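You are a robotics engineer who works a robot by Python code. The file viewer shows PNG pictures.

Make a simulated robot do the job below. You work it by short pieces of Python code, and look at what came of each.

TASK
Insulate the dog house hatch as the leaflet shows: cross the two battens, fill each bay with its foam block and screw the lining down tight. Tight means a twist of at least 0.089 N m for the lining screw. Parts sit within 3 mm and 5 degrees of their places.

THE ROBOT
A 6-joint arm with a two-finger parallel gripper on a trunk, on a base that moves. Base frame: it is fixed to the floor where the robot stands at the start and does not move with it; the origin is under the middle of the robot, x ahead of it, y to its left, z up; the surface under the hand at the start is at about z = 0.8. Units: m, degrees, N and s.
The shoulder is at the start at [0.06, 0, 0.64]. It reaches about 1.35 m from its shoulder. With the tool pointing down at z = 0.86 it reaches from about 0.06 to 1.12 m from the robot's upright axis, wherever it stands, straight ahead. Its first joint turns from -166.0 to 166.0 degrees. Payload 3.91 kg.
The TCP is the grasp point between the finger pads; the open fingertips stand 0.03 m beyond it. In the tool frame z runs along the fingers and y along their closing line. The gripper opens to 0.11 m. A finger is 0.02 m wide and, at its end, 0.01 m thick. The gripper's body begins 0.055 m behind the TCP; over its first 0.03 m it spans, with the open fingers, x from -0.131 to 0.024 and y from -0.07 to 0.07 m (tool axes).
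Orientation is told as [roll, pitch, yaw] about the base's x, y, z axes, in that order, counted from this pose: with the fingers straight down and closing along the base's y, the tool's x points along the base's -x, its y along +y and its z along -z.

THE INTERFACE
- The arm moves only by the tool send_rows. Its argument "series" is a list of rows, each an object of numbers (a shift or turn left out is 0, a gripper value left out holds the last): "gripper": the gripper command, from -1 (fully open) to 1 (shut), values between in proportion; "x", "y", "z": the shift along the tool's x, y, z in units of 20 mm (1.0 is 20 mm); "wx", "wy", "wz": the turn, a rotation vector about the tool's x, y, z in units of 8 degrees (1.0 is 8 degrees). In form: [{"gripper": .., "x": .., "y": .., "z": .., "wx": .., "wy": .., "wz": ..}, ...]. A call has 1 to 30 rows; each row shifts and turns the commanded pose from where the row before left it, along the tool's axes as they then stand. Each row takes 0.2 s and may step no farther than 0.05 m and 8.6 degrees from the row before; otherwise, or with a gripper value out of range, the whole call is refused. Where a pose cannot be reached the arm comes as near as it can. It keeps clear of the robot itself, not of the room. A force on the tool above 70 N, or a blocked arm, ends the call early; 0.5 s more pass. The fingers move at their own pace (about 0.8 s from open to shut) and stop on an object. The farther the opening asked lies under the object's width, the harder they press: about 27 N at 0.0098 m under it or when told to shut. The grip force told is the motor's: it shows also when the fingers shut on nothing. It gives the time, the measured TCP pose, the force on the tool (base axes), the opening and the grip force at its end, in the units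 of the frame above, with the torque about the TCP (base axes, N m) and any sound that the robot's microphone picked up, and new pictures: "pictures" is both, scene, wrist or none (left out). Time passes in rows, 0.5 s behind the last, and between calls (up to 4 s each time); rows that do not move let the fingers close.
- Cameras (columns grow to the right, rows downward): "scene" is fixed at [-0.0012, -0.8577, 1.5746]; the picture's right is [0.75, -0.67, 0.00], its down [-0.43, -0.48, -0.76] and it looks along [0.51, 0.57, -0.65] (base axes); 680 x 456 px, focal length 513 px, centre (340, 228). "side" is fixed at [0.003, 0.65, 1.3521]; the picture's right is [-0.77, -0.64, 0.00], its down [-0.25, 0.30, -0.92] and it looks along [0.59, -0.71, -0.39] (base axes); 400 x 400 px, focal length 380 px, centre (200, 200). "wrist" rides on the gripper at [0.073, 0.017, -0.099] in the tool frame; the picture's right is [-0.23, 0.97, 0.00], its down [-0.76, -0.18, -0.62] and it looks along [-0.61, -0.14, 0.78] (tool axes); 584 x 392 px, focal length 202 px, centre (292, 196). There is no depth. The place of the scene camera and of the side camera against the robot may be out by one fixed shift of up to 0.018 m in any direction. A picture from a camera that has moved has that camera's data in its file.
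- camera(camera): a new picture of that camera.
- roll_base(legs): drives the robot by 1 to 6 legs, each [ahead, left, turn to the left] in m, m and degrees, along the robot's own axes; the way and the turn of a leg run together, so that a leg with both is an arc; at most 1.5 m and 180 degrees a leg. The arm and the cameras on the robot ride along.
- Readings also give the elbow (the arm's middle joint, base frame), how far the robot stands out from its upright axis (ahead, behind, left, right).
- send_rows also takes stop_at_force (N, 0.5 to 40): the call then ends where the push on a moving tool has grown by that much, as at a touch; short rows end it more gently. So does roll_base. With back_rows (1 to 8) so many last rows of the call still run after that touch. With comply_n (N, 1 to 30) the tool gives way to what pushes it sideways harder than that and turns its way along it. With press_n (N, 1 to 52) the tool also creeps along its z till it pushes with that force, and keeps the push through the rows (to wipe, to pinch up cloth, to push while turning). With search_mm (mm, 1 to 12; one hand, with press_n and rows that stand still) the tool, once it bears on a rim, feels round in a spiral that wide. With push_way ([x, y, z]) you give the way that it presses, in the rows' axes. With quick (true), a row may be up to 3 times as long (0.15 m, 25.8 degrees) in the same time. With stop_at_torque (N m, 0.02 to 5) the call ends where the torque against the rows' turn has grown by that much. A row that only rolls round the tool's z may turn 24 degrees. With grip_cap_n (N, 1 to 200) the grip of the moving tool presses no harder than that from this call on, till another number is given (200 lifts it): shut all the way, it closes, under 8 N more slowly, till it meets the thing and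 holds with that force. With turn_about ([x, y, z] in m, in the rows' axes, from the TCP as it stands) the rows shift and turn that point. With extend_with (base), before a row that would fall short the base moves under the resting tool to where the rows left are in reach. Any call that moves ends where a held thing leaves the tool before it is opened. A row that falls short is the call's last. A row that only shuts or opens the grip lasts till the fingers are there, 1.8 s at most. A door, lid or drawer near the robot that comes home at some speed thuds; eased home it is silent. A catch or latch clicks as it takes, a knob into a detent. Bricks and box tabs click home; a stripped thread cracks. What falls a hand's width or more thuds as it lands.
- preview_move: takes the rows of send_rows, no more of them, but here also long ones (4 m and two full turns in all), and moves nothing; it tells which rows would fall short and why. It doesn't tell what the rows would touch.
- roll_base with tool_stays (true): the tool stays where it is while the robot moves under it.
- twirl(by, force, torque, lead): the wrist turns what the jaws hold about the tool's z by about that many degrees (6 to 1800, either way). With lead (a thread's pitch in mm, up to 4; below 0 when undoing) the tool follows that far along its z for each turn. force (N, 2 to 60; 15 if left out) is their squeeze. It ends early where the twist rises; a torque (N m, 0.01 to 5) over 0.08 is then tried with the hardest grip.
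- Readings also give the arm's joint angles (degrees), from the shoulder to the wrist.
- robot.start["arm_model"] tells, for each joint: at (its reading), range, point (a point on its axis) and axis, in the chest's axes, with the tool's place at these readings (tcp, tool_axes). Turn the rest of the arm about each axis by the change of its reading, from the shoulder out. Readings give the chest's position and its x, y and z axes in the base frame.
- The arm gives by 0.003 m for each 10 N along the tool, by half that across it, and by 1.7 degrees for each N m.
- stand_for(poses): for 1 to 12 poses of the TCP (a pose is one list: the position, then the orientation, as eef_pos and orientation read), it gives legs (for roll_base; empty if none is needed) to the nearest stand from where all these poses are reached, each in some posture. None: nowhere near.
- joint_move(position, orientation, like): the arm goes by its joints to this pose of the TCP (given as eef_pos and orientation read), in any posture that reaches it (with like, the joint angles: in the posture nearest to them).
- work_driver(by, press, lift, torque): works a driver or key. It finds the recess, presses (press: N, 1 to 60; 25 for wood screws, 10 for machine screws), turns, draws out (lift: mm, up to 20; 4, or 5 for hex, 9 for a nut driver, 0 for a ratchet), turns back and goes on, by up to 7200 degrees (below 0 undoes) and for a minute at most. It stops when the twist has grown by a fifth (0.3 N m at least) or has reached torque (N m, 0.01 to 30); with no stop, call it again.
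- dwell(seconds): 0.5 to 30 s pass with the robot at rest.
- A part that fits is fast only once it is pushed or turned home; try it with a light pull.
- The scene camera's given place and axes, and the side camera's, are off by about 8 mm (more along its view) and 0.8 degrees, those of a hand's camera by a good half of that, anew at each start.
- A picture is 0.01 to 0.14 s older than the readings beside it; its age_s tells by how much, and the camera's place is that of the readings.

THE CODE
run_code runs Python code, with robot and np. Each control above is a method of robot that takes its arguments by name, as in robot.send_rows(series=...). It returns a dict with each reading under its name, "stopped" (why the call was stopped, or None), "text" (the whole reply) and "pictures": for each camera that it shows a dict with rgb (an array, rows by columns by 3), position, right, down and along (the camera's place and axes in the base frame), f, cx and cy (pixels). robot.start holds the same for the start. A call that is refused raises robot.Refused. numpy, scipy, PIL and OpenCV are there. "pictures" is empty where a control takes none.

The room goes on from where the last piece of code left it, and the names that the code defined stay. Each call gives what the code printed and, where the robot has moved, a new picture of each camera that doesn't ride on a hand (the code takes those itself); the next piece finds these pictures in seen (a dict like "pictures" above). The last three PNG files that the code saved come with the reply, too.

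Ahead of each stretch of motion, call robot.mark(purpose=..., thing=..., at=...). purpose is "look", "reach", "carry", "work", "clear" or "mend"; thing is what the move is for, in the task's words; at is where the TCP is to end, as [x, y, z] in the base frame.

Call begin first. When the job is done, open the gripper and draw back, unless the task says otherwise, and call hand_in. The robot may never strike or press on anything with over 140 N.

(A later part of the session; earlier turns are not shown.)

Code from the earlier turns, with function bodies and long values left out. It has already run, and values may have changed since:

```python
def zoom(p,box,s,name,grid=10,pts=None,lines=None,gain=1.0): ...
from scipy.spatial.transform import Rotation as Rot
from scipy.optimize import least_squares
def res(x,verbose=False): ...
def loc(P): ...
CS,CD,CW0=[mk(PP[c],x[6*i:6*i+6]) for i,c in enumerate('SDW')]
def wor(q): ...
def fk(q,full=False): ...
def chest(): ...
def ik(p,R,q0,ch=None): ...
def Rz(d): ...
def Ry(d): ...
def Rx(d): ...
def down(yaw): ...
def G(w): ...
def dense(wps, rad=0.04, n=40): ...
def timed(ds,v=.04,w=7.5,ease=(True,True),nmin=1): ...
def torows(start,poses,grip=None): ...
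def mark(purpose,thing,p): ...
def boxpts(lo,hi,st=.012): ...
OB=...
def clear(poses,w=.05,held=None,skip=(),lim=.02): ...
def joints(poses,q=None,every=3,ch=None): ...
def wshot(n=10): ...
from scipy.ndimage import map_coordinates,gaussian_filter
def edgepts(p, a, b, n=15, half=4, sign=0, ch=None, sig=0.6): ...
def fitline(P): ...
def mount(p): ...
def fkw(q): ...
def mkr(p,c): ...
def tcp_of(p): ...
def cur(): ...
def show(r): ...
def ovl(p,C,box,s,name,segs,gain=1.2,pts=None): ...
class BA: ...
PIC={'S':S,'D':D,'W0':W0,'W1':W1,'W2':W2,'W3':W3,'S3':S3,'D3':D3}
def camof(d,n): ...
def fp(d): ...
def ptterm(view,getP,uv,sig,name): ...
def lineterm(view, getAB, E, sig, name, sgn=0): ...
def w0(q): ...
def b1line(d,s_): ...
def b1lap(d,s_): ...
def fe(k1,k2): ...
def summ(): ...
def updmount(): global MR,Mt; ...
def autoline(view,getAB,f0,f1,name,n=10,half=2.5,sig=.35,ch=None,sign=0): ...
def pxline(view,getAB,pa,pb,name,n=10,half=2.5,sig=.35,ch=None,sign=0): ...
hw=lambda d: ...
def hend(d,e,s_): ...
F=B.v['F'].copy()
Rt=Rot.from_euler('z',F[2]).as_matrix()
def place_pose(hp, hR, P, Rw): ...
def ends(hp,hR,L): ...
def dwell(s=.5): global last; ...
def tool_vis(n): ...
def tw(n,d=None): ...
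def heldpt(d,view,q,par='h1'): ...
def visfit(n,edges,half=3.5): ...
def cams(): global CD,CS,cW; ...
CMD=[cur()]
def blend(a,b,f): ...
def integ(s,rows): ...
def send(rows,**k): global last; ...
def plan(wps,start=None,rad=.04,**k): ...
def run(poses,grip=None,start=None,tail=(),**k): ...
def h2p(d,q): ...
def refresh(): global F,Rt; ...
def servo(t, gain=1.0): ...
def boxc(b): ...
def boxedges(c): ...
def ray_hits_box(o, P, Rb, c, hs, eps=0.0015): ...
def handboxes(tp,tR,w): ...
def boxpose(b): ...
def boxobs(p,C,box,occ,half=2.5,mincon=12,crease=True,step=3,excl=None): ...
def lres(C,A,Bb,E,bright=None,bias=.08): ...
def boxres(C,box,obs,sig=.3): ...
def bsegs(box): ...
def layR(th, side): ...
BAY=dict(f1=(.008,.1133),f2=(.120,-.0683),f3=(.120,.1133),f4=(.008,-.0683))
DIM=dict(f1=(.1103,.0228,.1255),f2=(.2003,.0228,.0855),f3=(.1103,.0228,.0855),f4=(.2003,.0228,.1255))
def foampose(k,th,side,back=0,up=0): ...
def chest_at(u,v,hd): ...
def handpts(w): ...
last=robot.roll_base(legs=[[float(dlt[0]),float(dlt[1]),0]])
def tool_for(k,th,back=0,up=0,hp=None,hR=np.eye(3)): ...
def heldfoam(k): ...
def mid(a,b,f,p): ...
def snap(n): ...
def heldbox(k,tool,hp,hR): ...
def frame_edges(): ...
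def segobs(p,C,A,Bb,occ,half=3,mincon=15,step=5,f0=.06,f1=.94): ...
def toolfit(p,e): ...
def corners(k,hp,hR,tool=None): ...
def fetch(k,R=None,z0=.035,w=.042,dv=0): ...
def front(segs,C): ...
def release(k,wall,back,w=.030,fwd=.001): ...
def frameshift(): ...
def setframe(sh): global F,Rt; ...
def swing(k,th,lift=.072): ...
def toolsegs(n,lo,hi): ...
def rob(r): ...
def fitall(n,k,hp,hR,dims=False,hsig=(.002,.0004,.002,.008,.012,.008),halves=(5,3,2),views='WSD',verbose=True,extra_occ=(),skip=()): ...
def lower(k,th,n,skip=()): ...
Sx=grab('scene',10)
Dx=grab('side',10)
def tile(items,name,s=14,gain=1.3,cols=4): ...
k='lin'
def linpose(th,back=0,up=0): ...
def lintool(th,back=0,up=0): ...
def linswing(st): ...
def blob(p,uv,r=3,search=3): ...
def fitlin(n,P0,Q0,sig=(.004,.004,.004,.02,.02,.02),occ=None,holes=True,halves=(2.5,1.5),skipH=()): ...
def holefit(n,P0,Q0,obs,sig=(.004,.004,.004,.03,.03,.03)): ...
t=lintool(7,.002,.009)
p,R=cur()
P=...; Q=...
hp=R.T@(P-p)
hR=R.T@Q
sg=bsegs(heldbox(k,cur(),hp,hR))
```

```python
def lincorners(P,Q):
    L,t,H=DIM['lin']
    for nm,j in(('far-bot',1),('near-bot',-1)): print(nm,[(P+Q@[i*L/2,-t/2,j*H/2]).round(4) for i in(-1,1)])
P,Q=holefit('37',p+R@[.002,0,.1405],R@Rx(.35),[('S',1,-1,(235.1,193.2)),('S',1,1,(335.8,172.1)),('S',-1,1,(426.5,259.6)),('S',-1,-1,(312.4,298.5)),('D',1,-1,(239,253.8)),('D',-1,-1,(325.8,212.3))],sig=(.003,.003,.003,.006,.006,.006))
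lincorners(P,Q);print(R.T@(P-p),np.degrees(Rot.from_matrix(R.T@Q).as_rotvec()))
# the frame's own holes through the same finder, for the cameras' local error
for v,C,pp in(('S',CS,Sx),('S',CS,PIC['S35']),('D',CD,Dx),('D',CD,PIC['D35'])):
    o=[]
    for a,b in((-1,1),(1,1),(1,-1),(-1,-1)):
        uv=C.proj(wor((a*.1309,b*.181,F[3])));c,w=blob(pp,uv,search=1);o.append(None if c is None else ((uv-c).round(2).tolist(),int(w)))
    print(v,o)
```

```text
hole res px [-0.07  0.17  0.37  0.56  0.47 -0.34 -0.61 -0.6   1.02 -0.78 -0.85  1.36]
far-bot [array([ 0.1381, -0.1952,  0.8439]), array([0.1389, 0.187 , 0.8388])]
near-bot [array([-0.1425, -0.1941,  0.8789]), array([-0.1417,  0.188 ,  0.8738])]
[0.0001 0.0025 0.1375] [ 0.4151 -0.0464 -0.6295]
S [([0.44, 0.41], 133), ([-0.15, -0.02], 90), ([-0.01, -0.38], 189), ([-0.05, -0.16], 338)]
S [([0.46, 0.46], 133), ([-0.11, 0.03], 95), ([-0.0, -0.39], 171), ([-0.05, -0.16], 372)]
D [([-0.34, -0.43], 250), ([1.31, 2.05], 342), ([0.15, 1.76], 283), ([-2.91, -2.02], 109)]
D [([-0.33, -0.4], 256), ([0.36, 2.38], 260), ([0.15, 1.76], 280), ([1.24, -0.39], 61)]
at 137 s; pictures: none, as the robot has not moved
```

```python
def spot(p,uv,r=2.2,mask=None,sx=1.0,sy=.75):
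    g=p['rgb'].astype(float)[...,0];c=np.array(uv,float)
    for it in range(2):
        x0,y0=int(c[0]),int(c[1]);n=int(r)+2;yy,xx=np.mgrid[y0-n:y0+n+1,x0-n:x0+n+1];X=xx+.5;Y=yy+.5;sub=g[y0-n:y0+n+1,x0-n:x0+n+1]
        m=np.hypot((X-c[0])/1.25,Y-c[1])<r
        if mask is not None: m&=mask(X,Y)
        f=lambda x:(x[2]-x[3]*np.exp(-.5*(((X-x[0])/x[4])**2+((Y-x[1])/x[5])**2))-sub)[m]
        s=least_squares(lambda x:np.r_[f(x)/4,(x[4]-sx)/.25,(x[5]-sy)/.25],[c[0],c[1],np.percentile(sub[m],80),80,sx,sy],loss='soft_l1');c=s.x[:2]
    return c,s.x[3]
def polymask(poly,inset=.9):
    poly=np.array(poly);ce=poly.mean(0)
    def m(X,Y):
        ok=np.ones(X.shape,bool)
        for a,b in zip(poly,np.roll(poly,-1,0)):
            n=np.array([a[1]-b[1],b[0]-a[0]]);n/=np.linalg.norm(n);n*=np.sign((ce-a)@n)
            ok&=(X-a[0])*n[0]+(Y-a[1])*n[1]>inset
        return ok
    return m
def holefit(n,P0,Q0,obs,sig=(.004,.004,.004,.03,.03,.03),showname=None):
    L,t,H=DIM['lin'];HO=[];tl=[]
    for v,i,j,uv in obs:
        C={'S':CS,'D':CD}[v];q=np.array([i*.181,t/2,j*.1309]);d0=np.array(uv)-C.proj(wor(P0+Q0@q))
        poly=[C.proj(wor(P0+Q0@[a*L/2,t/2,b*H/2]))+d0 for a,b in((-1,-1),(1,-1),(1,1),(-1,1))]
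        c,w=spot(PIC[v+n],uv,mask=polymask(poly,.8));HO.append((C,q,c));print(v,i,j,c.round(2),round(w),end='; ')
    pose=lambda x:(P0+x[:3],Q0@Rot.from_rotvec(x[3:]).as_matrix())
    def f(x):
        P,Q=pose(x);return np.concatenate([(C.proj(wor(P+Q@q))-c)/.2 for C,q,c in HO]+[x/np.array(sig)])
    s=least_squares(f,np.zeros(6),x_scale=.001);print('\nhole res px',(s.fun[:-6]*.2).round(2),np.sqrt(np.diag(np.linalg.inv(s.jac.T@s.jac))));return pose(s.x)
o37=[('S',1,-1,(235.1,193.2)),('S',1,1,(335.8,172.1)),('S',-1,1,(426.5,259.6)),('S',-1,-1,(312.4,298.5)),('D',1,-1,(239,253.8)),('D',-1,-1,(325.8,212.3))]
P,Q=holefit('37',p+R@[.002,0,.1405],R@Rx(.35),o37,sig=(.003,.003,.003,.006,.006,.006));lincorners(P,Q);print(R.T@(P-p),np.degrees(Rot.from_matrix(R.T@Q).as_rotvec()))
p6,R6=tcp_of(PIC['W36'])
P6,Q6=holefit('36',p6+R6@[.002,0,.1405],R6@Rx(.35),[('S',1,-1,(233.3,178.2)),('S',1,1,(334.7,163.3)),('S',-1,1,(427.2,249.9)),('S',-1,-1,(312,281.8)),('D',1,-1,(239,239.3))],sig=(.003,.003,.003,.006,.006,.006));lincorners(P6,Q6);print(R6.T@(P6-p6),np.degrees(Rot.from_matrix(R6.T@Q6).as_rotvec()))
for v,C,pp in(('S',CS,Sx),('D',CD,Dx)):
    o=[]
    for a,b in((-1,1),(1,1),(1,-1),(-1,-1)):
        uv=C.proj(wor((a*.1309,b*.181,F[3])));c,w=spot(pp,uv,r=1.7);o.append(((uv-c).round(2).tolist(),int(w)))
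    print(v,o)
```

```text
S 1 -1 [235.15 193.52] 86; S 1 1 [335.67 172.03] 82; S -1 1 [426.5  259.85] 118; S -1 -1 [312.4  298.52] 95; D 1 -1 [239.  254.1] 89; D -1 -1 [325.95 212.35] 79; 
hole res px [ 0.09 -0.01 -0.11  0.03  0.   -0.04 -0.03  0.12 -0.11 -0.03  0.03 -0.11] [0.0002 0.0003 0.0003 0.0018 0.0011 0.0013]
far-bot [array([ 0.1404, -0.1914,  0.8388]), array([0.14  , 0.1908, 0.8379])]
near-bot [array([-0.1403, -0.1916,  0.8732]), array([-0.1407,  0.1906,  0.8724])]
[ 0.0032 -0.0006  0.1396] [ 0.3088  0.2065 -0.0297]
S 1 -1 [233.36 178.26] 83; S 1 1 [334.77 163.39] 79; S -1 1 [427.24 250.21] 122; S -1 -1 [312.07 281.74] 134; D 1 -1 [238.99 239.4 ] 82; 
hole res px [-0.18  0.03  0.08  0.08  0.   -0.06  0.02  0.08 -0.14 -0.11] [0.0003 0.0004 0.0004 0.0018 0.0012 0.0014]
far-bot [array([ 0.1392, -0.19  ,  0.8641]), array([0.1384, 0.1922, 0.8622])]
near-bot [array([-0.1389, -0.1903,  0.915 ]), array([-0.1397,  0.1919,  0.9132])]
[0.0023 0.0001 0.1399] [ 0.3633  0.1026 -0.1954]
S [([0.2, 0.09], 103), ([-0.19, -0.09], 97), ([0.19, -0.13], 88), ([0.03, -0.09], 124)]
D [([-0.31, -0.72], 15582209455), ([0.69, 0.85], 2622), ([-8.64, 9.25], 13943560833), ([-3.02, -1.48], 19)]
at 137 s; pictures: none, as the robot has not moved
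```

```python
hp=R.T@(P-p);hR=R.T@Q
c,Cc=CMD[0]
ps=[(c+d_,Cc) for d_ in([-.0005,.0004,-.0015],[-.0008,.0004,-.0045],[-.0008,.0004,-.0075],[-.0006,.0004,-.0098],[0,.0004,-.0108],[.0008,.0004,-.011],[.0012,.0004,-.011])]
r=run(ps,stop_at_force=6)
snap('38');p,R=cur()
def linobs(P,Q,which=(('S',1,-1),('S',1,1),('S',-1,1),('S',-1,-1),('D',1,-1),('D',-1,-1))):
    return [(v,i,j,{'S':CS,'D':CD}[v].proj(wor(P+Q@[i*.181,DIM['lin'][1]/2,j*.1309]))) for v,i,j in which]
P,Q=holefit('38',p+R@hp,R@hR,linobs(p+R@hp,R@hR),sig=(.002,.002,.002,.01,.006,.01));lincorners(P,Q)
zoom(PIC['S38'],(210,150,450,340),5.7,'b.png');zoom(PIC['D38'],(150,180,345,300),7,'c.png');zoom(PIC['W38'],(0,0,584,300),2.4,'a.png',grid=20)
```

```text
stop: None | t 138.6 | uvz [-0.1391 -0.0022  0.8645] (read [-0.1387 -0.0023  0.8655] ) rpy [ 83.45  -0.12 -90.18] | F [ 0.6  0.3 -2.8] T [0.097 0.303 0.09 ] | w 0.0049 26.9 | q [68.9, -1.8, 0.0, 135.2, 108.1, 62.8, -46.1]
   err [ 0.2 -0.5  0.7] [-0.15 -0.03  0.08]
S 1 -1 [236.09 197.04] 156; S 1 1 [335.89 175.22] 85; S -1 1 [426.02 263.11] 118; S -1 -1 [312.63 302.42] 160; D 1 -1 [238.88 257.78] 93; D -1 -1 [325.08 215.41] 71; 
hole res px [-0.1   0.08 -0.18 -0.03  0.09  0.04  0.1   0.01 -0.33 -0.05  0.27  0.  ] [0.0002 0.0003 0.0003 0.0019 0.0011 0.0013]
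far-bot [array([ 0.1409, -0.1913,  0.829 ]), array([0.1405, 0.1909, 0.8283])]
near-bot [array([-0.1399, -0.1915,  0.8627]), array([-0.1403,  0.1907,  0.862 ])]
at 139 s; pictures: scene, side, b.png, c.png, a.png
```

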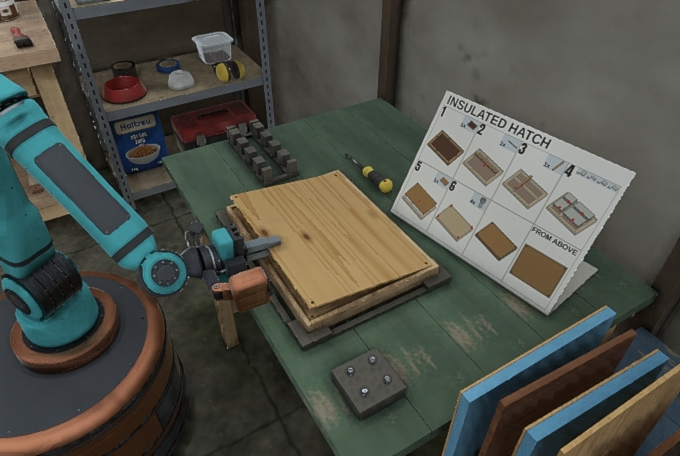

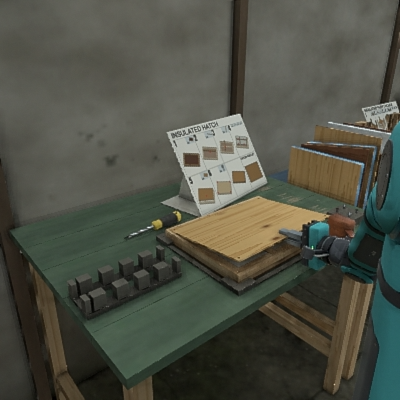

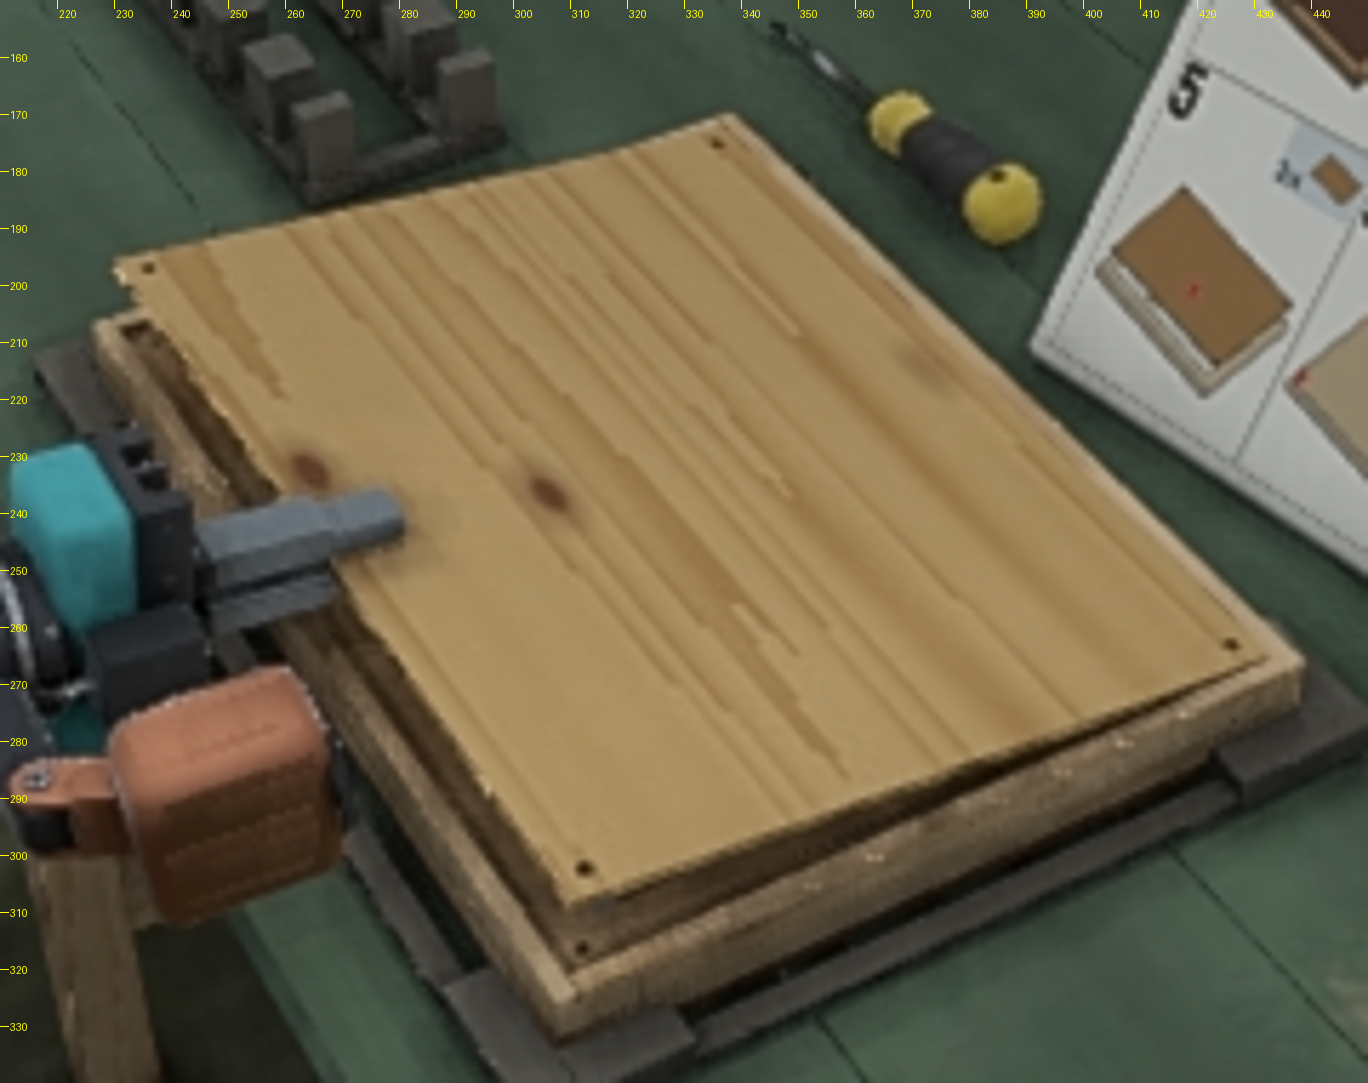

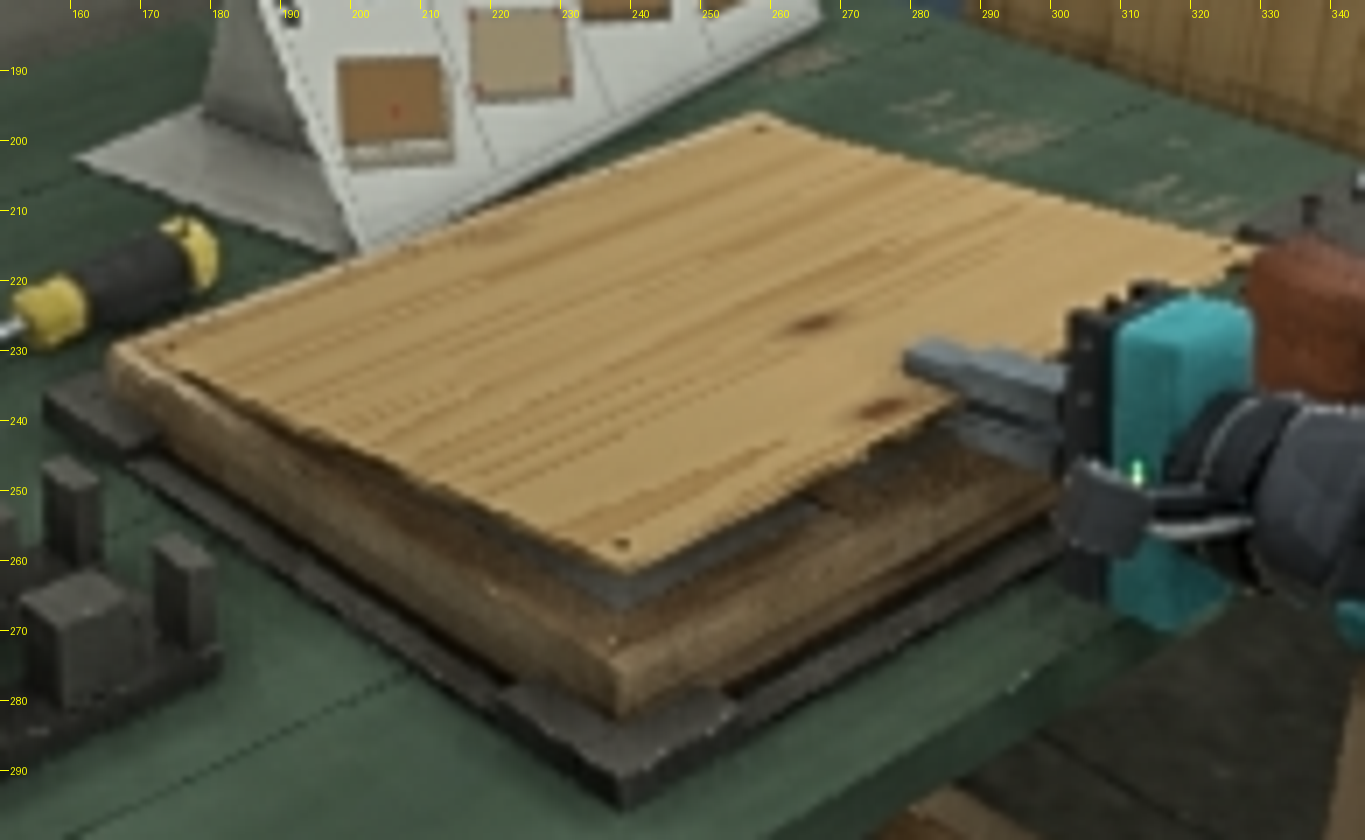

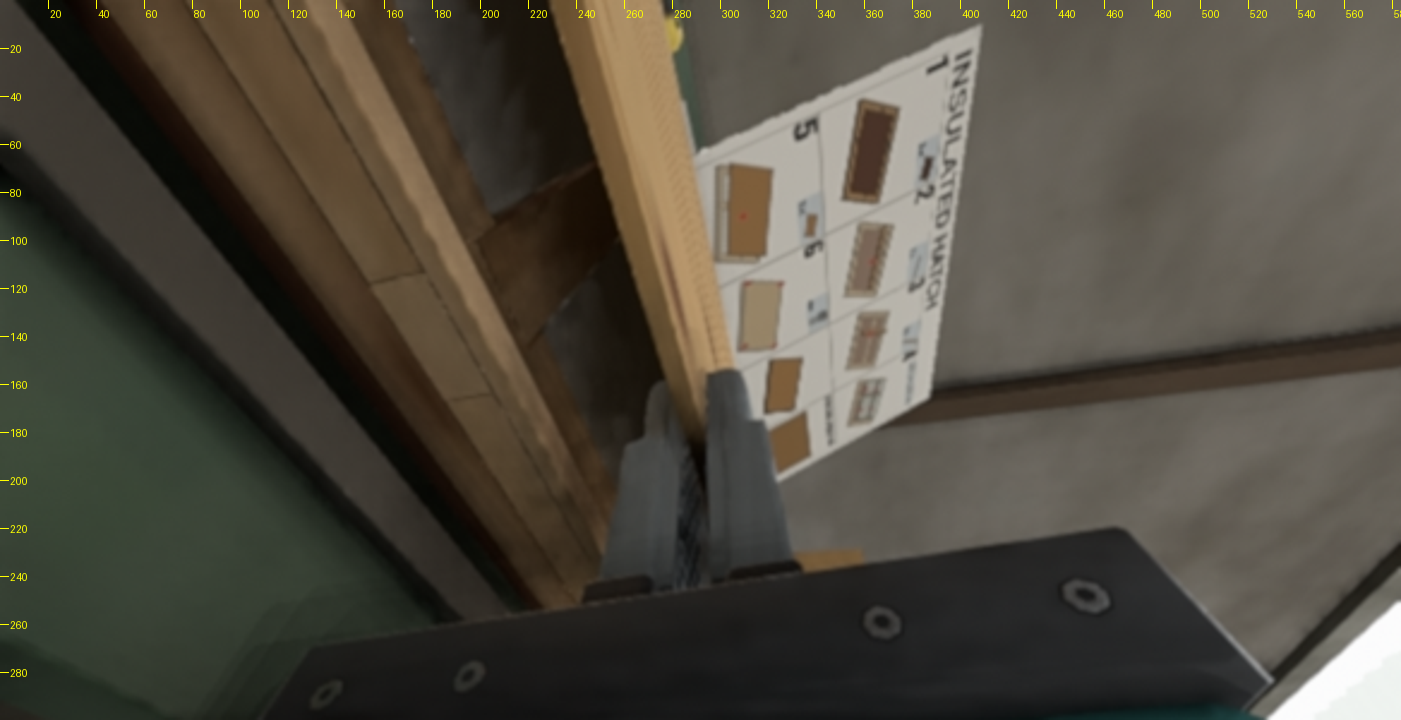

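```python
import inspect
print(OB.keys())
print(cur()); print(CMD[0]); print(hp,hR); print(P,Q)
print(last['text'])
```

```text
dict_keys(['table', 'fix', 'wN', 'wF', 'wL', 'wR', 'lin', 'drv', 'drv2', 'blk', 'rack', 'bl', 'cN', 'rN', 'rF', 'bs', 'post0', 'post1', 'post2', 'post3', 'post4', 'in1', 'in2', 'in3', 'lin2', 'lin3', 'in4'])
(array([-0.1391, -0.0022,  0.8645]), array([[ 0.0031,  0.1141,  0.9935],
       [ 1.    ,  0.0018, -0.0033],
       [-0.0021,  0.9935, -0.1141]]))
(array([-0.1394, -0.0017,  0.8638]), array([[ 0.0045,  0.1146,  0.9934],
       [ 1.    , -0.001 , -0.0044],
       [ 0.0004,  0.9934, -0.1146]]))
[ 0.0032 -0.0006  0.1396] [[ 1.      0.0005  0.0036]
 [-0.0005  1.     -0.0054]
 [-0.0036  0.0054  1.    ]]
[ 0.0007 -0.0003  0.8482] [[-0.0011  0.1192  0.9929]
 [ 1.      0.002   0.0008]
 [-0.0019  0.9929 -0.1192]]
time: 138.6
eef_pos: [0.3791, -0.1983, 0.8655]
orientation: [83.3, -0.1, -100.6]
ft_force: [0.6, 0.2, -2.8]
wrist_torque: [0.15, 0.28, 0.09]
gripper_width: 0.0049
finger_force: 26.9
joint angles: [68.9, -1.8, 0.0, 135.2, 108.1, 62.8, -46.1]
elbow: [0.0263, 0.2425, 1.2325]
joints allow a turn about the tool's z of: [210.0, -120.0]
robot x, y, heading: [-0.0446, 0.2671, -0.1]
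stands out: [0.459, 0.305, 0.305, 0.588]
chest position: [0.015, 0.2665, 0.6396]
chest axes: [[1.0, -0.0011, -0.0017], [0.0011, 1.0, 0.0016], [0.0017, -0.0016, 1.0]]
at 139 s; pictures: none, as the robot has not moved
```

```python
snap('39')
zoom(PIC['S39'],(0,0,680,456),1.6,'a.png',grid=50)
zoom(PIC['D39'],(0,0,400,400),2.4,'b.png',grid=50)
zoom(PIC['W39'],(0,0,584,392),1.8,'c.png',grid=50)
for k,v in OB.items(): print(k,v)
print(DIM,BAY)
```

```text
table ((-0.21, -0.45, 0.76), (0.505, 0.533, 0.8))
fix ((-0.169, -0.219, 0.79), (0.169, 0.219, 0.8045))
wN ((-0.15, -0.2, 0.8), (-0.12, 0.2, np.float64(0.8287613919868145)))
wF ((0.12, -0.2, 0.8), (0.15, 0.2, np.float64(0.8287613919868145)))
wL ((-0.15, 0.17, 0.8), (0.15, 0.2, np.float64(0.8337613919868145)))
wR ((-0.15, -0.2, 0.8), (0.15, -0.17, np.float64(0.8337613919868145)))
lin ((-0.168, 0.5065, 0.8), (0.217, 0.52, 0.9))
drv ((0.21, 0.088, 0.8), (0.244, 0.2, 0.834))
drv2 ((0.223, 0.2, 0.8), (0.231, 0.292, 0.815))
blk ((-0.155, -0.383, 0.8), (-0.065, -0.293, 0.84))
rack ((-0.018, 0.268, 0.8), (0.068, 0.53, 0.811))
bl ((0.008, -0.17, 0.8), (0.032, 0.17, np.float64(0.8287613919868145)))
cN ((-0.169, -0.219, 0.79), (-0.15, 0.219, 0.812))
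rN ((-0.15, -0.2, 0.8), (-0.142, 0.2, np.float64(0.8337613919868145)))
rF ((0.142, -0.2, 0.8), (0.15, 0.2, np.float64(0.8337613919868145)))
bs ((-0.12, 0.033, 0.8), (0.12, 0.057, np.float64(0.8287613919868145)))
post0 ((-0.018, 0.27, 0.8), (0.068, 0.28400000000000003, 0.848))
post1 ((-0.018, 0.311, 0.8), (0.068, 0.34, 0.848))
post2 ((-0.018, 0.366, 0.8), (0.068, 0.395, 0.848))
post3 ((-0.018, 0.421, 0.8), (0.068, 0.45, 0.848))
post4 ((-0.018, 0.476, 0.8), (0.068, 0.505, 0.848))
in1 ((-0.12, 0.057, 0.8), (0.008, 0.17, 0.8285))
in2 ((0.032, -0.17, 0.8), (0.12, 0.033, 0.8285))
in3 ((0.032, 0.057, 0.8), (0.12, 0.17, 0.8285))
lin2 ((-0.168, 0.509, 0.9), (0.217, 0.52, 0.98))
lin3 ((-0.168, 0.5116, 0.98), (0.217, 0.521, 1.095))
in4 ((-0.12, -0.17, 0.8), (0.008, 0.033, 0.8285))
{'f1': (0.1106, 0.0228, 0.1255), 'f2': (0.2003, 0.0228, 0.0853), 'f3': (0.1104, 0.0228, 0.0853), 'f4': (0.2003, 0.0228, 0.1253), 'lin': (0.3822, 0.0054, 0.2828)} {'f1': (0.008, 0.1133), 'f2': (0.12, -0.0683), 'f3': (0.12, 0.1133), 'f4': (0.008, -0.0683), 'lin': (0.142, 0.0)}
at 139 s; pictures: a.png, b.png, c.png
```

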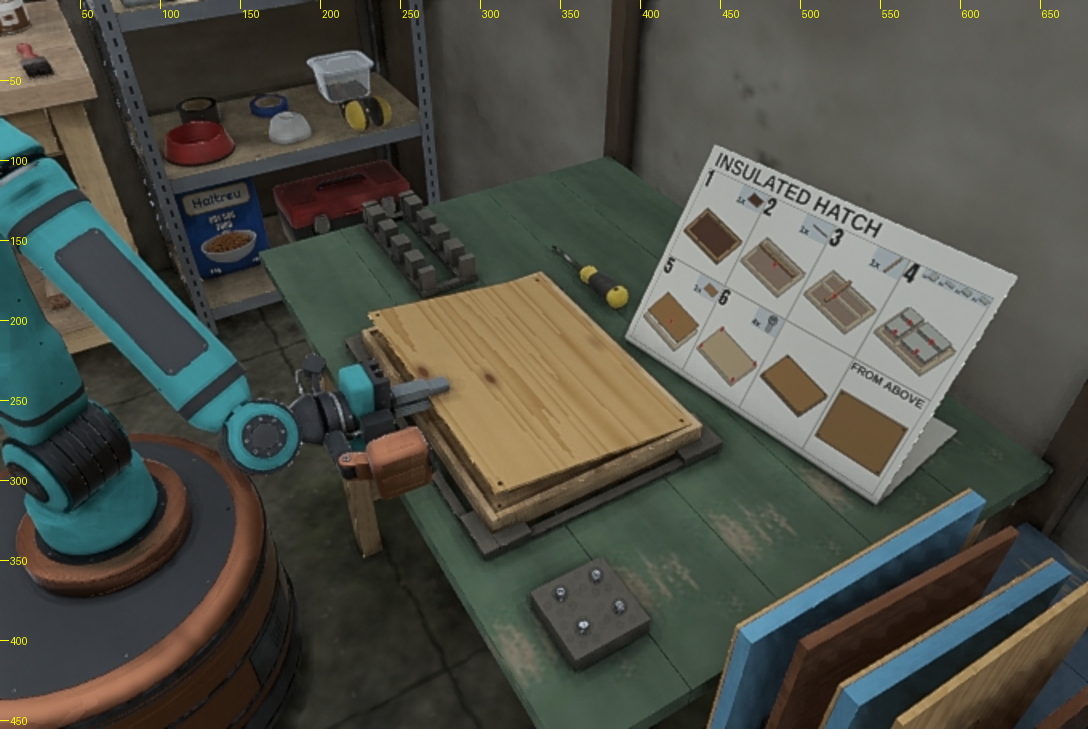

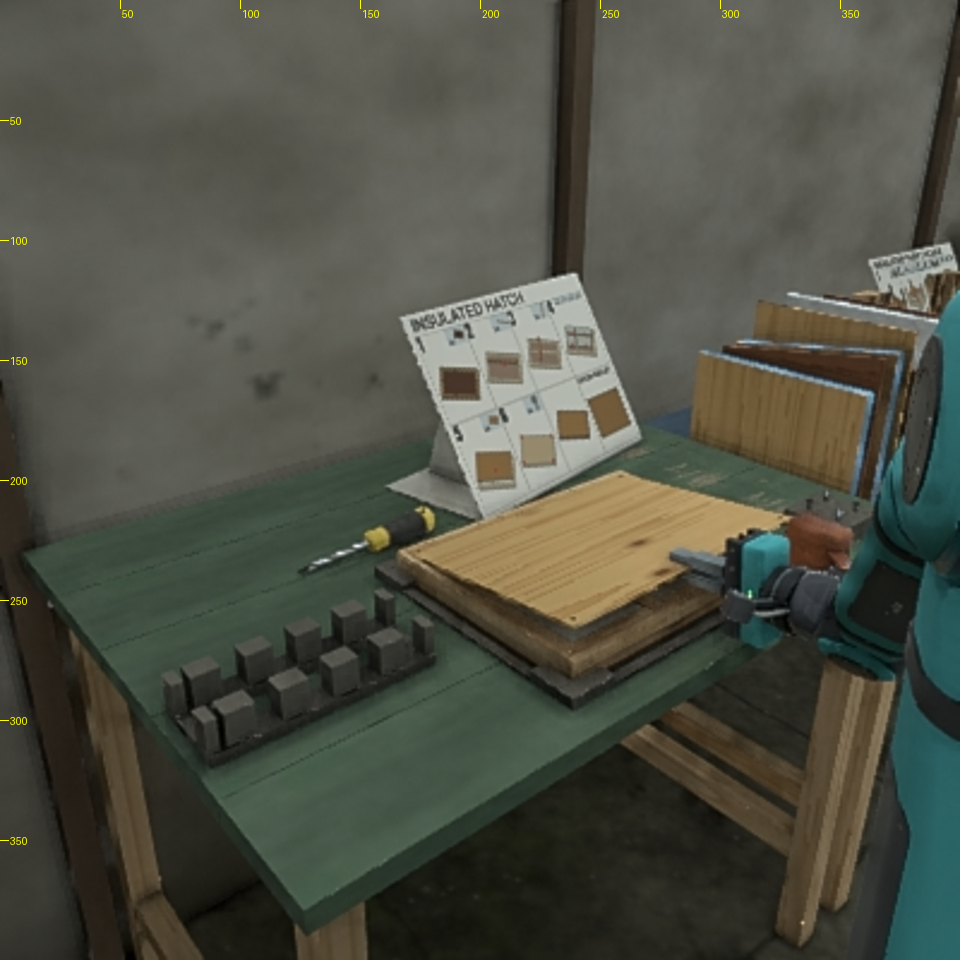

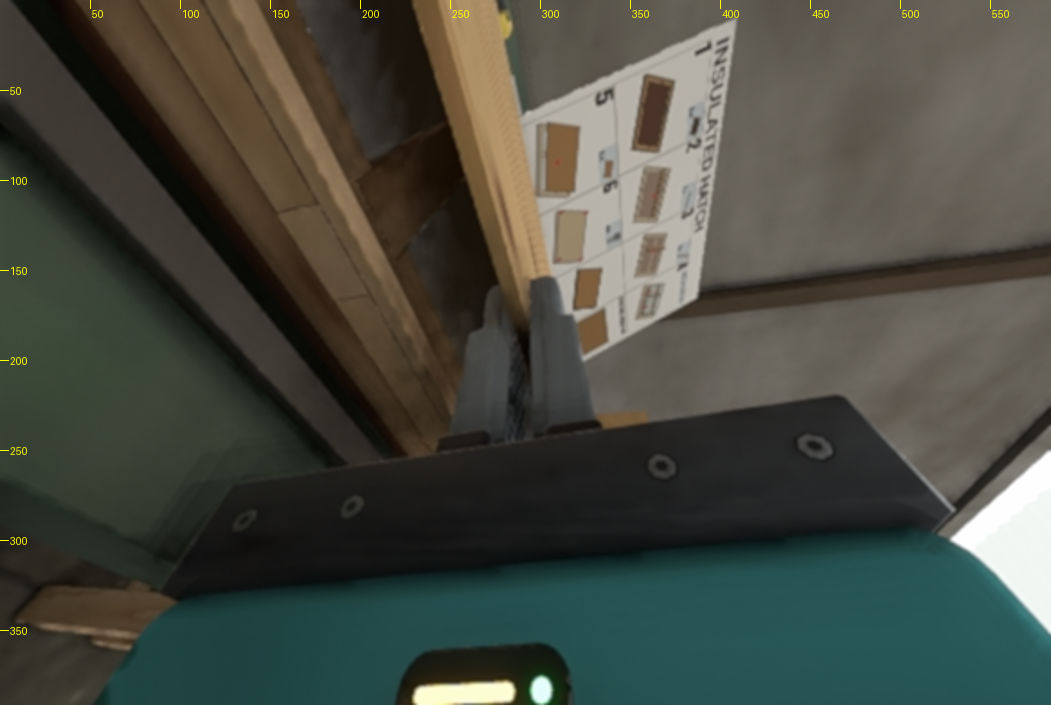

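```python
for k in ('lin','lin2','lin3'): OB.pop(k)
c0=CMD[0]; m0=cur()
# lining's near-bottom edge on the lower pad, from the commanded pose
def padpose(th,w,s,E):
    R=layR(th,1); z=R[:,2]; y=R[:,1]
    return np.array(E)+z*(s-.03)+y*w/2,R
E0=c0[0]+c0[1]@np.array([0,-.0027,-.002]); print(E0)
def tipo(p,R,w): return p+R@np.array([0,-w/2-.0105,.03])
seq=[]
ths=[8,12,17.5,23.5,29.5,35]; ws=[.009,.014,.02,.027,.034,.04]
for th,w in zip(ths,ws): seq.append((padpose(th,w,.032,E0),w))
for th,s in zip([39,42,44,45,45,45,45],[.029,.024,.018,.012,.006,.0,-.006]):
    p,R=padpose(th,.04,s,(E0[0],E0[1],0)); p[2]+=.8362-tipo(p,R,.04)[2]
    seq.append(((p,R),.04))
for (p,R),w in seq:
    print(p.round(4),w,'tip outer',tipo(p,R,w).round(4),'lower inner',(p+R@[0,-w/2,.03]).round(4),'upper inner',(p+R@[0,w/2,.03]).round(4))
ps=[a for a,w in seq]
clear(ps[5:],.04); joints(ps,every=2)
print(robot.preview_move(series=torows(CMD[0],ps))['text'])
```

```text
[-0.1417 -0.0017  0.8614]
[-0.1391 -0.0017  0.8655] 0.009 tip outer [-0.1115 -0.0017  0.8465] lower inner [-0.11   -0.0017  0.8569] upper inner [-0.1087 -0.0017  0.8658]
[-0.1383 -0.0017  0.8678] 0.014 tip outer [-0.1126 -0.0017  0.8444] lower inner [-0.1104 -0.0017  0.8547] upper inner [-0.1075 -0.0017  0.8684]
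[-0.1368 -0.0017  0.8703] 0.02 tip outer [-0.1143 -0.0017  0.8417] lower inner [-0.1112 -0.0017  0.8517] upper inner [-0.1051 -0.0017  0.8708]
[-0.1345 -0.0017  0.8729] 0.027 tip outer [-0.1165 -0.0017  0.839 ] lower inner [-0.1123 -0.0017  0.8486] upper inner [-0.1016 -0.0017  0.8734]
[-0.1316 -0.0017  0.8752] 0.034 tip outer [-0.119  -0.0017  0.8365] lower inner [-0.1138 -0.0017  0.8456] upper inner [-0.0971 -0.0017  0.8752]
[-0.1286 -0.0017  0.8766] 0.04 tip outer [-0.1215 -0.0017  0.8344] lower inner [-0.1155 -0.0017  0.843 ] upper inner [-0.0925 -0.0017  0.8758]
[-0.1299 -0.0017  0.8788] 0.04 tip outer [-0.1257 -0.0017  0.8362] lower inner [-0.1191 -0.0017  0.8444] upper inner [-0.094  -0.0017  0.8754]
[-0.1328 -0.0017  0.8789] 0.04 tip outer [-0.1309 -0.0017  0.8362] lower inner [-0.1238 -0.0017  0.844 ] upper inner [-0.0971 -0.0017  0.8737]
[-0.1364 -0.0017  0.879 ] 0.04 tip outer [-0.136  -0.0017  0.8362] lower inner [-0.1287 -0.0017  0.8438] upper inner [-0.1009 -0.0017  0.8725]
[-0.1403 -0.0017  0.879 ] 0.04 tip outer [-0.1406 -0.0017  0.8362] lower inner [-0.1332 -0.0017  0.8436] upper inner [-0.1049 -0.0017  0.8719]
[-0.1445 -0.0017  0.879 ] 0.04 tip outer [-0.1449 -0.0017  0.8362] lower inner [-0.1374 -0.0017  0.8436] upper inner [-0.1092 -0.0017  0.8719]
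[-0.1487 -0.0017  0.879 ] 0.04 tip outer [-0.1491 -0.0017  0.8362] lower inner [-0.1417 -0.0017  0.8436] upper inner [-0.1134 -0.0017  0.8719]
[-0.153  -0.0017  0.879 ] 0.04 tip outer [-0.1533 -0.0017  0.8362] lower inner [-0.1459 -0.0017  0.8436] upper inner [-0.1176 -0.0017  0.8719]
8 rows; near: {('tip', 'wN'): (0.0057, 0), ('tip', 'rN'): (0.0024, 5), ('tip', 'in4'): (0.0061, 0), ('fing', 'wN'): (0.0166, 0), ('fing', 'rN'): (0.0116, 0)}
0 [ 69.  -2.   0. 135. 107.  62. -45.] 0.0
2 [ 68.  -4.   0. 132.  96.  54. -35.] 0.0
4 [ 65.  -5.   0. 128.  79.  47. -19.] 0.0
6 [ 63.  -6.   0. 125.  63.  44.  -4.] 0.0
8 [ 63.  -6.   0. 124.  54.  45.   3.] 0.0
10 [ 63.  -6.   0. 124.  53.  45.   4.] 0.0
12 [ 64.  -7.   0. 124.  53.  46.   4.] 0.0
max step 9.1
every row is in reach
at 139 s; pictures: scene, side
```

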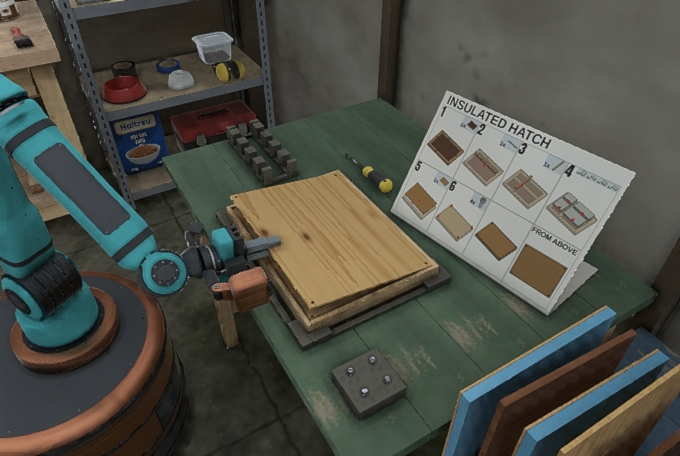

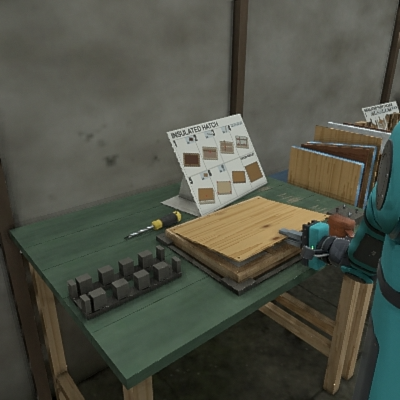

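```python
mark('carry','lining',seq[-1][0][0])
W=[w for a,w in seq]
rows=[{'gripper':G(.009)}]+torows(CMD[0],ps[:8],lambda i,n:G(max(W[i],.009)))
rows[1].pop('gripper')
send(rows)
snap('40')
zoom(PIC['S40'],(180,150,480,370),3.6,'a.png',grid=20)
zoom(PIC['D40'],(140,170,380,320),4,'b.png',grid=20)
zoom(PIC['W40'],(0,0,584,392),1.8,'c.png',grid=50)
```

```text
stop: None | t 141.1 | uvz [-0.1325 -0.0036  0.8809] (read [-0.1309 -0.0019  0.881 ] ) rpy [ 48.36  -0.17 -89.83] | F [-1.4 -0.2 -1.1] T [ 0.033 -0.014 -0.01 ] | w 0.0406 0.7 | q [63.2, -5.9, 0.0, 123.9, 57.9, 44.8, 0.0]
   err [ 0.3 -2.   1.9] [-0.17 -0.36  0.17]
at 141 s; pictures: scene, side, a.png, b.png, c.png
```

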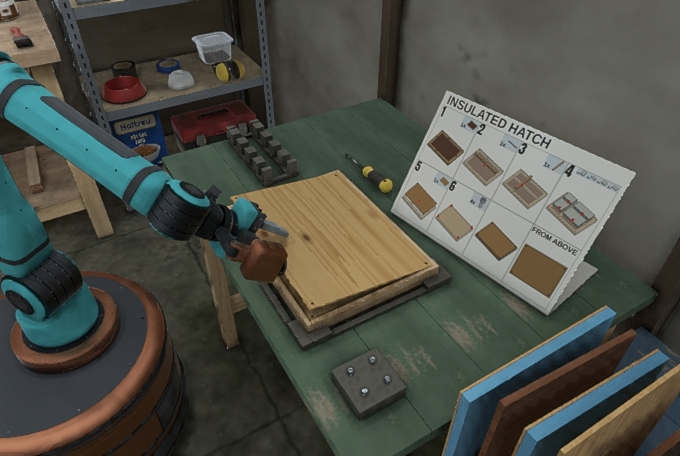

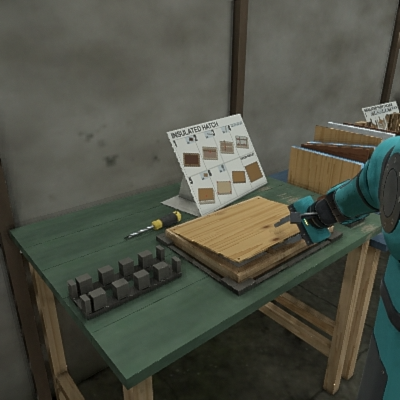

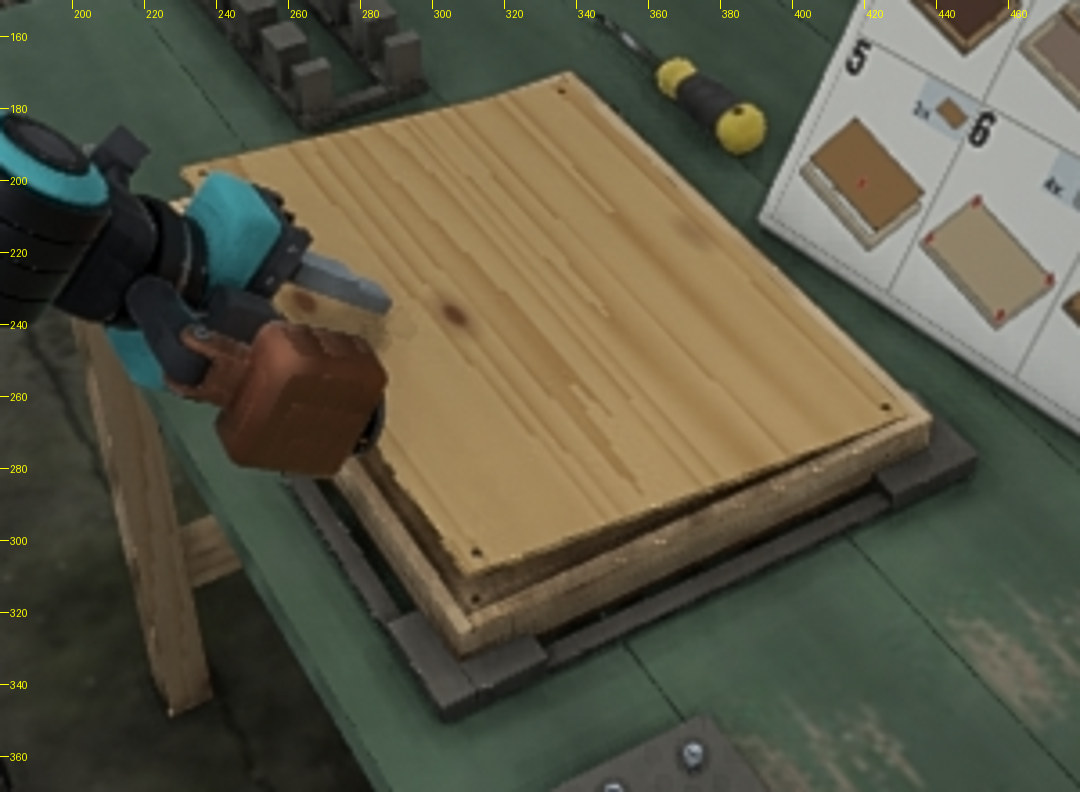

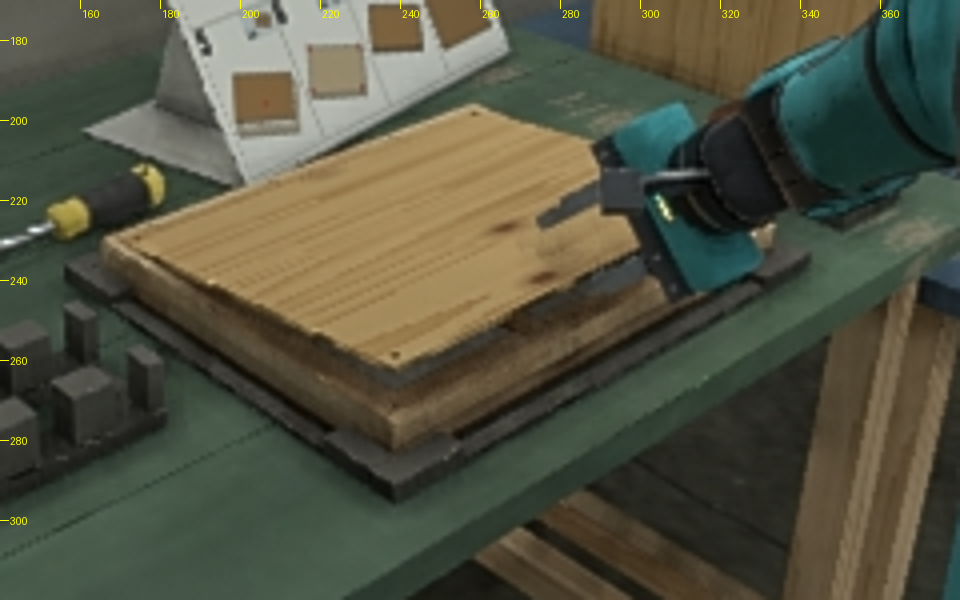

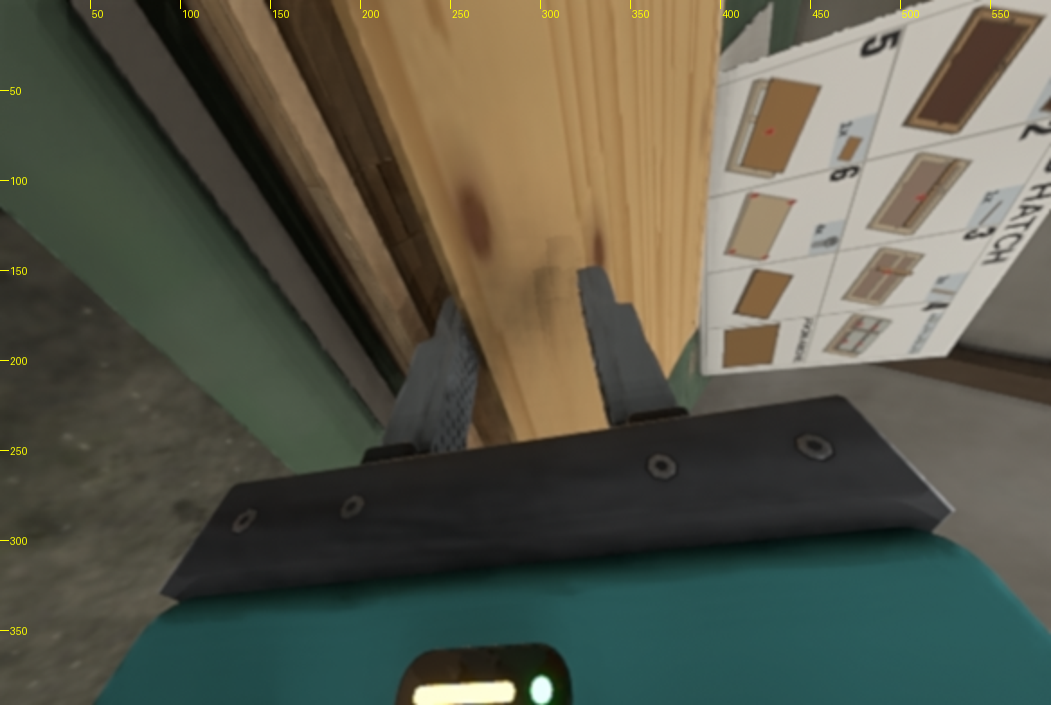

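```python
P,Q=holefit('40',P,Q,linobs(P,Q)); lincorners(P,Q)
p,R=cur(); print(tipo(p,R,.0406),p+R@[0,-.0203,.03])
```

```text
S 1 -1 [242.21 203.29] -12; S 1 1 [336.04 175.33] 82; S -1 1 [426.04 263.12] 123; S -1 -1 [312.39 303.46] 126; D 1 -1 [238.92 258.51] 68; D -1 -1 [326.36 205.23] 64; 
hole res px [-4.12 -2.43  2.65  2.89  3.5  -1.62  0.57 -2.28  1.44  0.03  1.82  6.15] [0.0002 0.0003 0.0003 0.0019 0.0011 0.0013]
far-bot [array([ 0.1383, -0.2032,  0.8453]), array([0.1422, 0.1784, 0.8256])]
near-bot [array([-0.1429, -0.1988,  0.8752]), array([-0.1389,  0.1829,  0.8555])]
[-0.1305 -0.0037  0.8379] [-0.1236 -0.0037  0.8458]
at 141 s; pictures: none, as the robot has not moved
```

```python
P0_,Q0_=linpose(6.2)
obs=[('S',1,-1,(236.4,198.3)),('S',1,1,(336.04,175.33)),('S',-1,1,(426.04,263.12)),('S',-1,-1,(312.39,303.46)),('D',1,-1,(238.92,258.51)),('D',-1,1,(258.6,198.3))]
P,Q=holefit('40',P0_,Q0_,obs); lincorners(P,Q)
```

```text
S 1 -1 [239.36 200.27] 89; S 1 1 [336.04 175.33] 82; S -1 1 [426.04 263.12] 123; S -1 -1 [312.39 303.46] 126; D 1 -1 [238.85 258.84] 98; D -1 1 [258.66 198.51] 85; 
hole res px [-2.25 -1.08  0.78  0.53  0.87  0.14  0.56  0.44 -0.8   0.77  0.29 -0.47] [0.0002 0.0003 0.0003 0.0019 0.001  0.0014]
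far-bot [array([ 0.1416, -0.193 ,  0.8301]), array([0.1429, 0.1891, 0.8267])]
near-bot [array([-0.1397, -0.1919,  0.8589]), array([-0.1384,  0.1903,  0.8555])]
at 141 s; pictures: none, as the robot has not moved
```

```python
P,Q=holefit('40',P0_,Q0_,obs[1:]); lincorners(P,Q)
```

```text
S 1 1 [336.04 175.33] 82; S -1 1 [426.04 263.12] 123; S -1 -1 [312.39 303.46] 126; D 1 -1 [238.85 258.84] 98; D -1 1 [258.66 198.51] 85; 
hole res px [-0.28 -0.    0.05  0.08  0.11  0.03 -0.25 -0.01  0.19 -0.12] [0.0003 0.0003 0.0003 0.002  0.0011 0.0015]
far-bot [array([ 0.1407, -0.1915,  0.8293]), array([0.1406, 0.1907, 0.8282])]
near-bot [array([-0.1404, -0.1916,  0.8601]), array([-0.1405,  0.1906,  0.859 ])]
at 141 s; pictures: none, as the robot has not moved
```

```python
rest=ps[8:]
p,R=rest[-1]; rest=rest+[(p+[-.004,0,.001],R)]
run(rest)
snap('41')
zoom(PIC['S41'],(180,150,480,370),3.6,'a.png',grid=20)
zoom(PIC['D41'],(140,170,380,320),4,'b.png',grid=20)
zoom(PIC['W41'],(0,0,584,392),1.8,'c.png',grid=50)
```

```text
stop: None | t 142.6 | uvz [-0.1559 -0.0015  0.8813] (read [-0.1559 -0.0012  0.8819] ) rpy [ 45.22  -0.02 -89.74] | F [-0.3  0.   0.2] T [-0.043  0.012 -0.01 ] | w 0.0405 0.0 | q [64.8, -7.2, 0.0, 124.1, 52.6, 46.8, 3.4]
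   err [1.  0.2 1.3] [-0.02 -0.22  0.27]
at 143 s; pictures: scene, side, a.png, b.png, c.png
```

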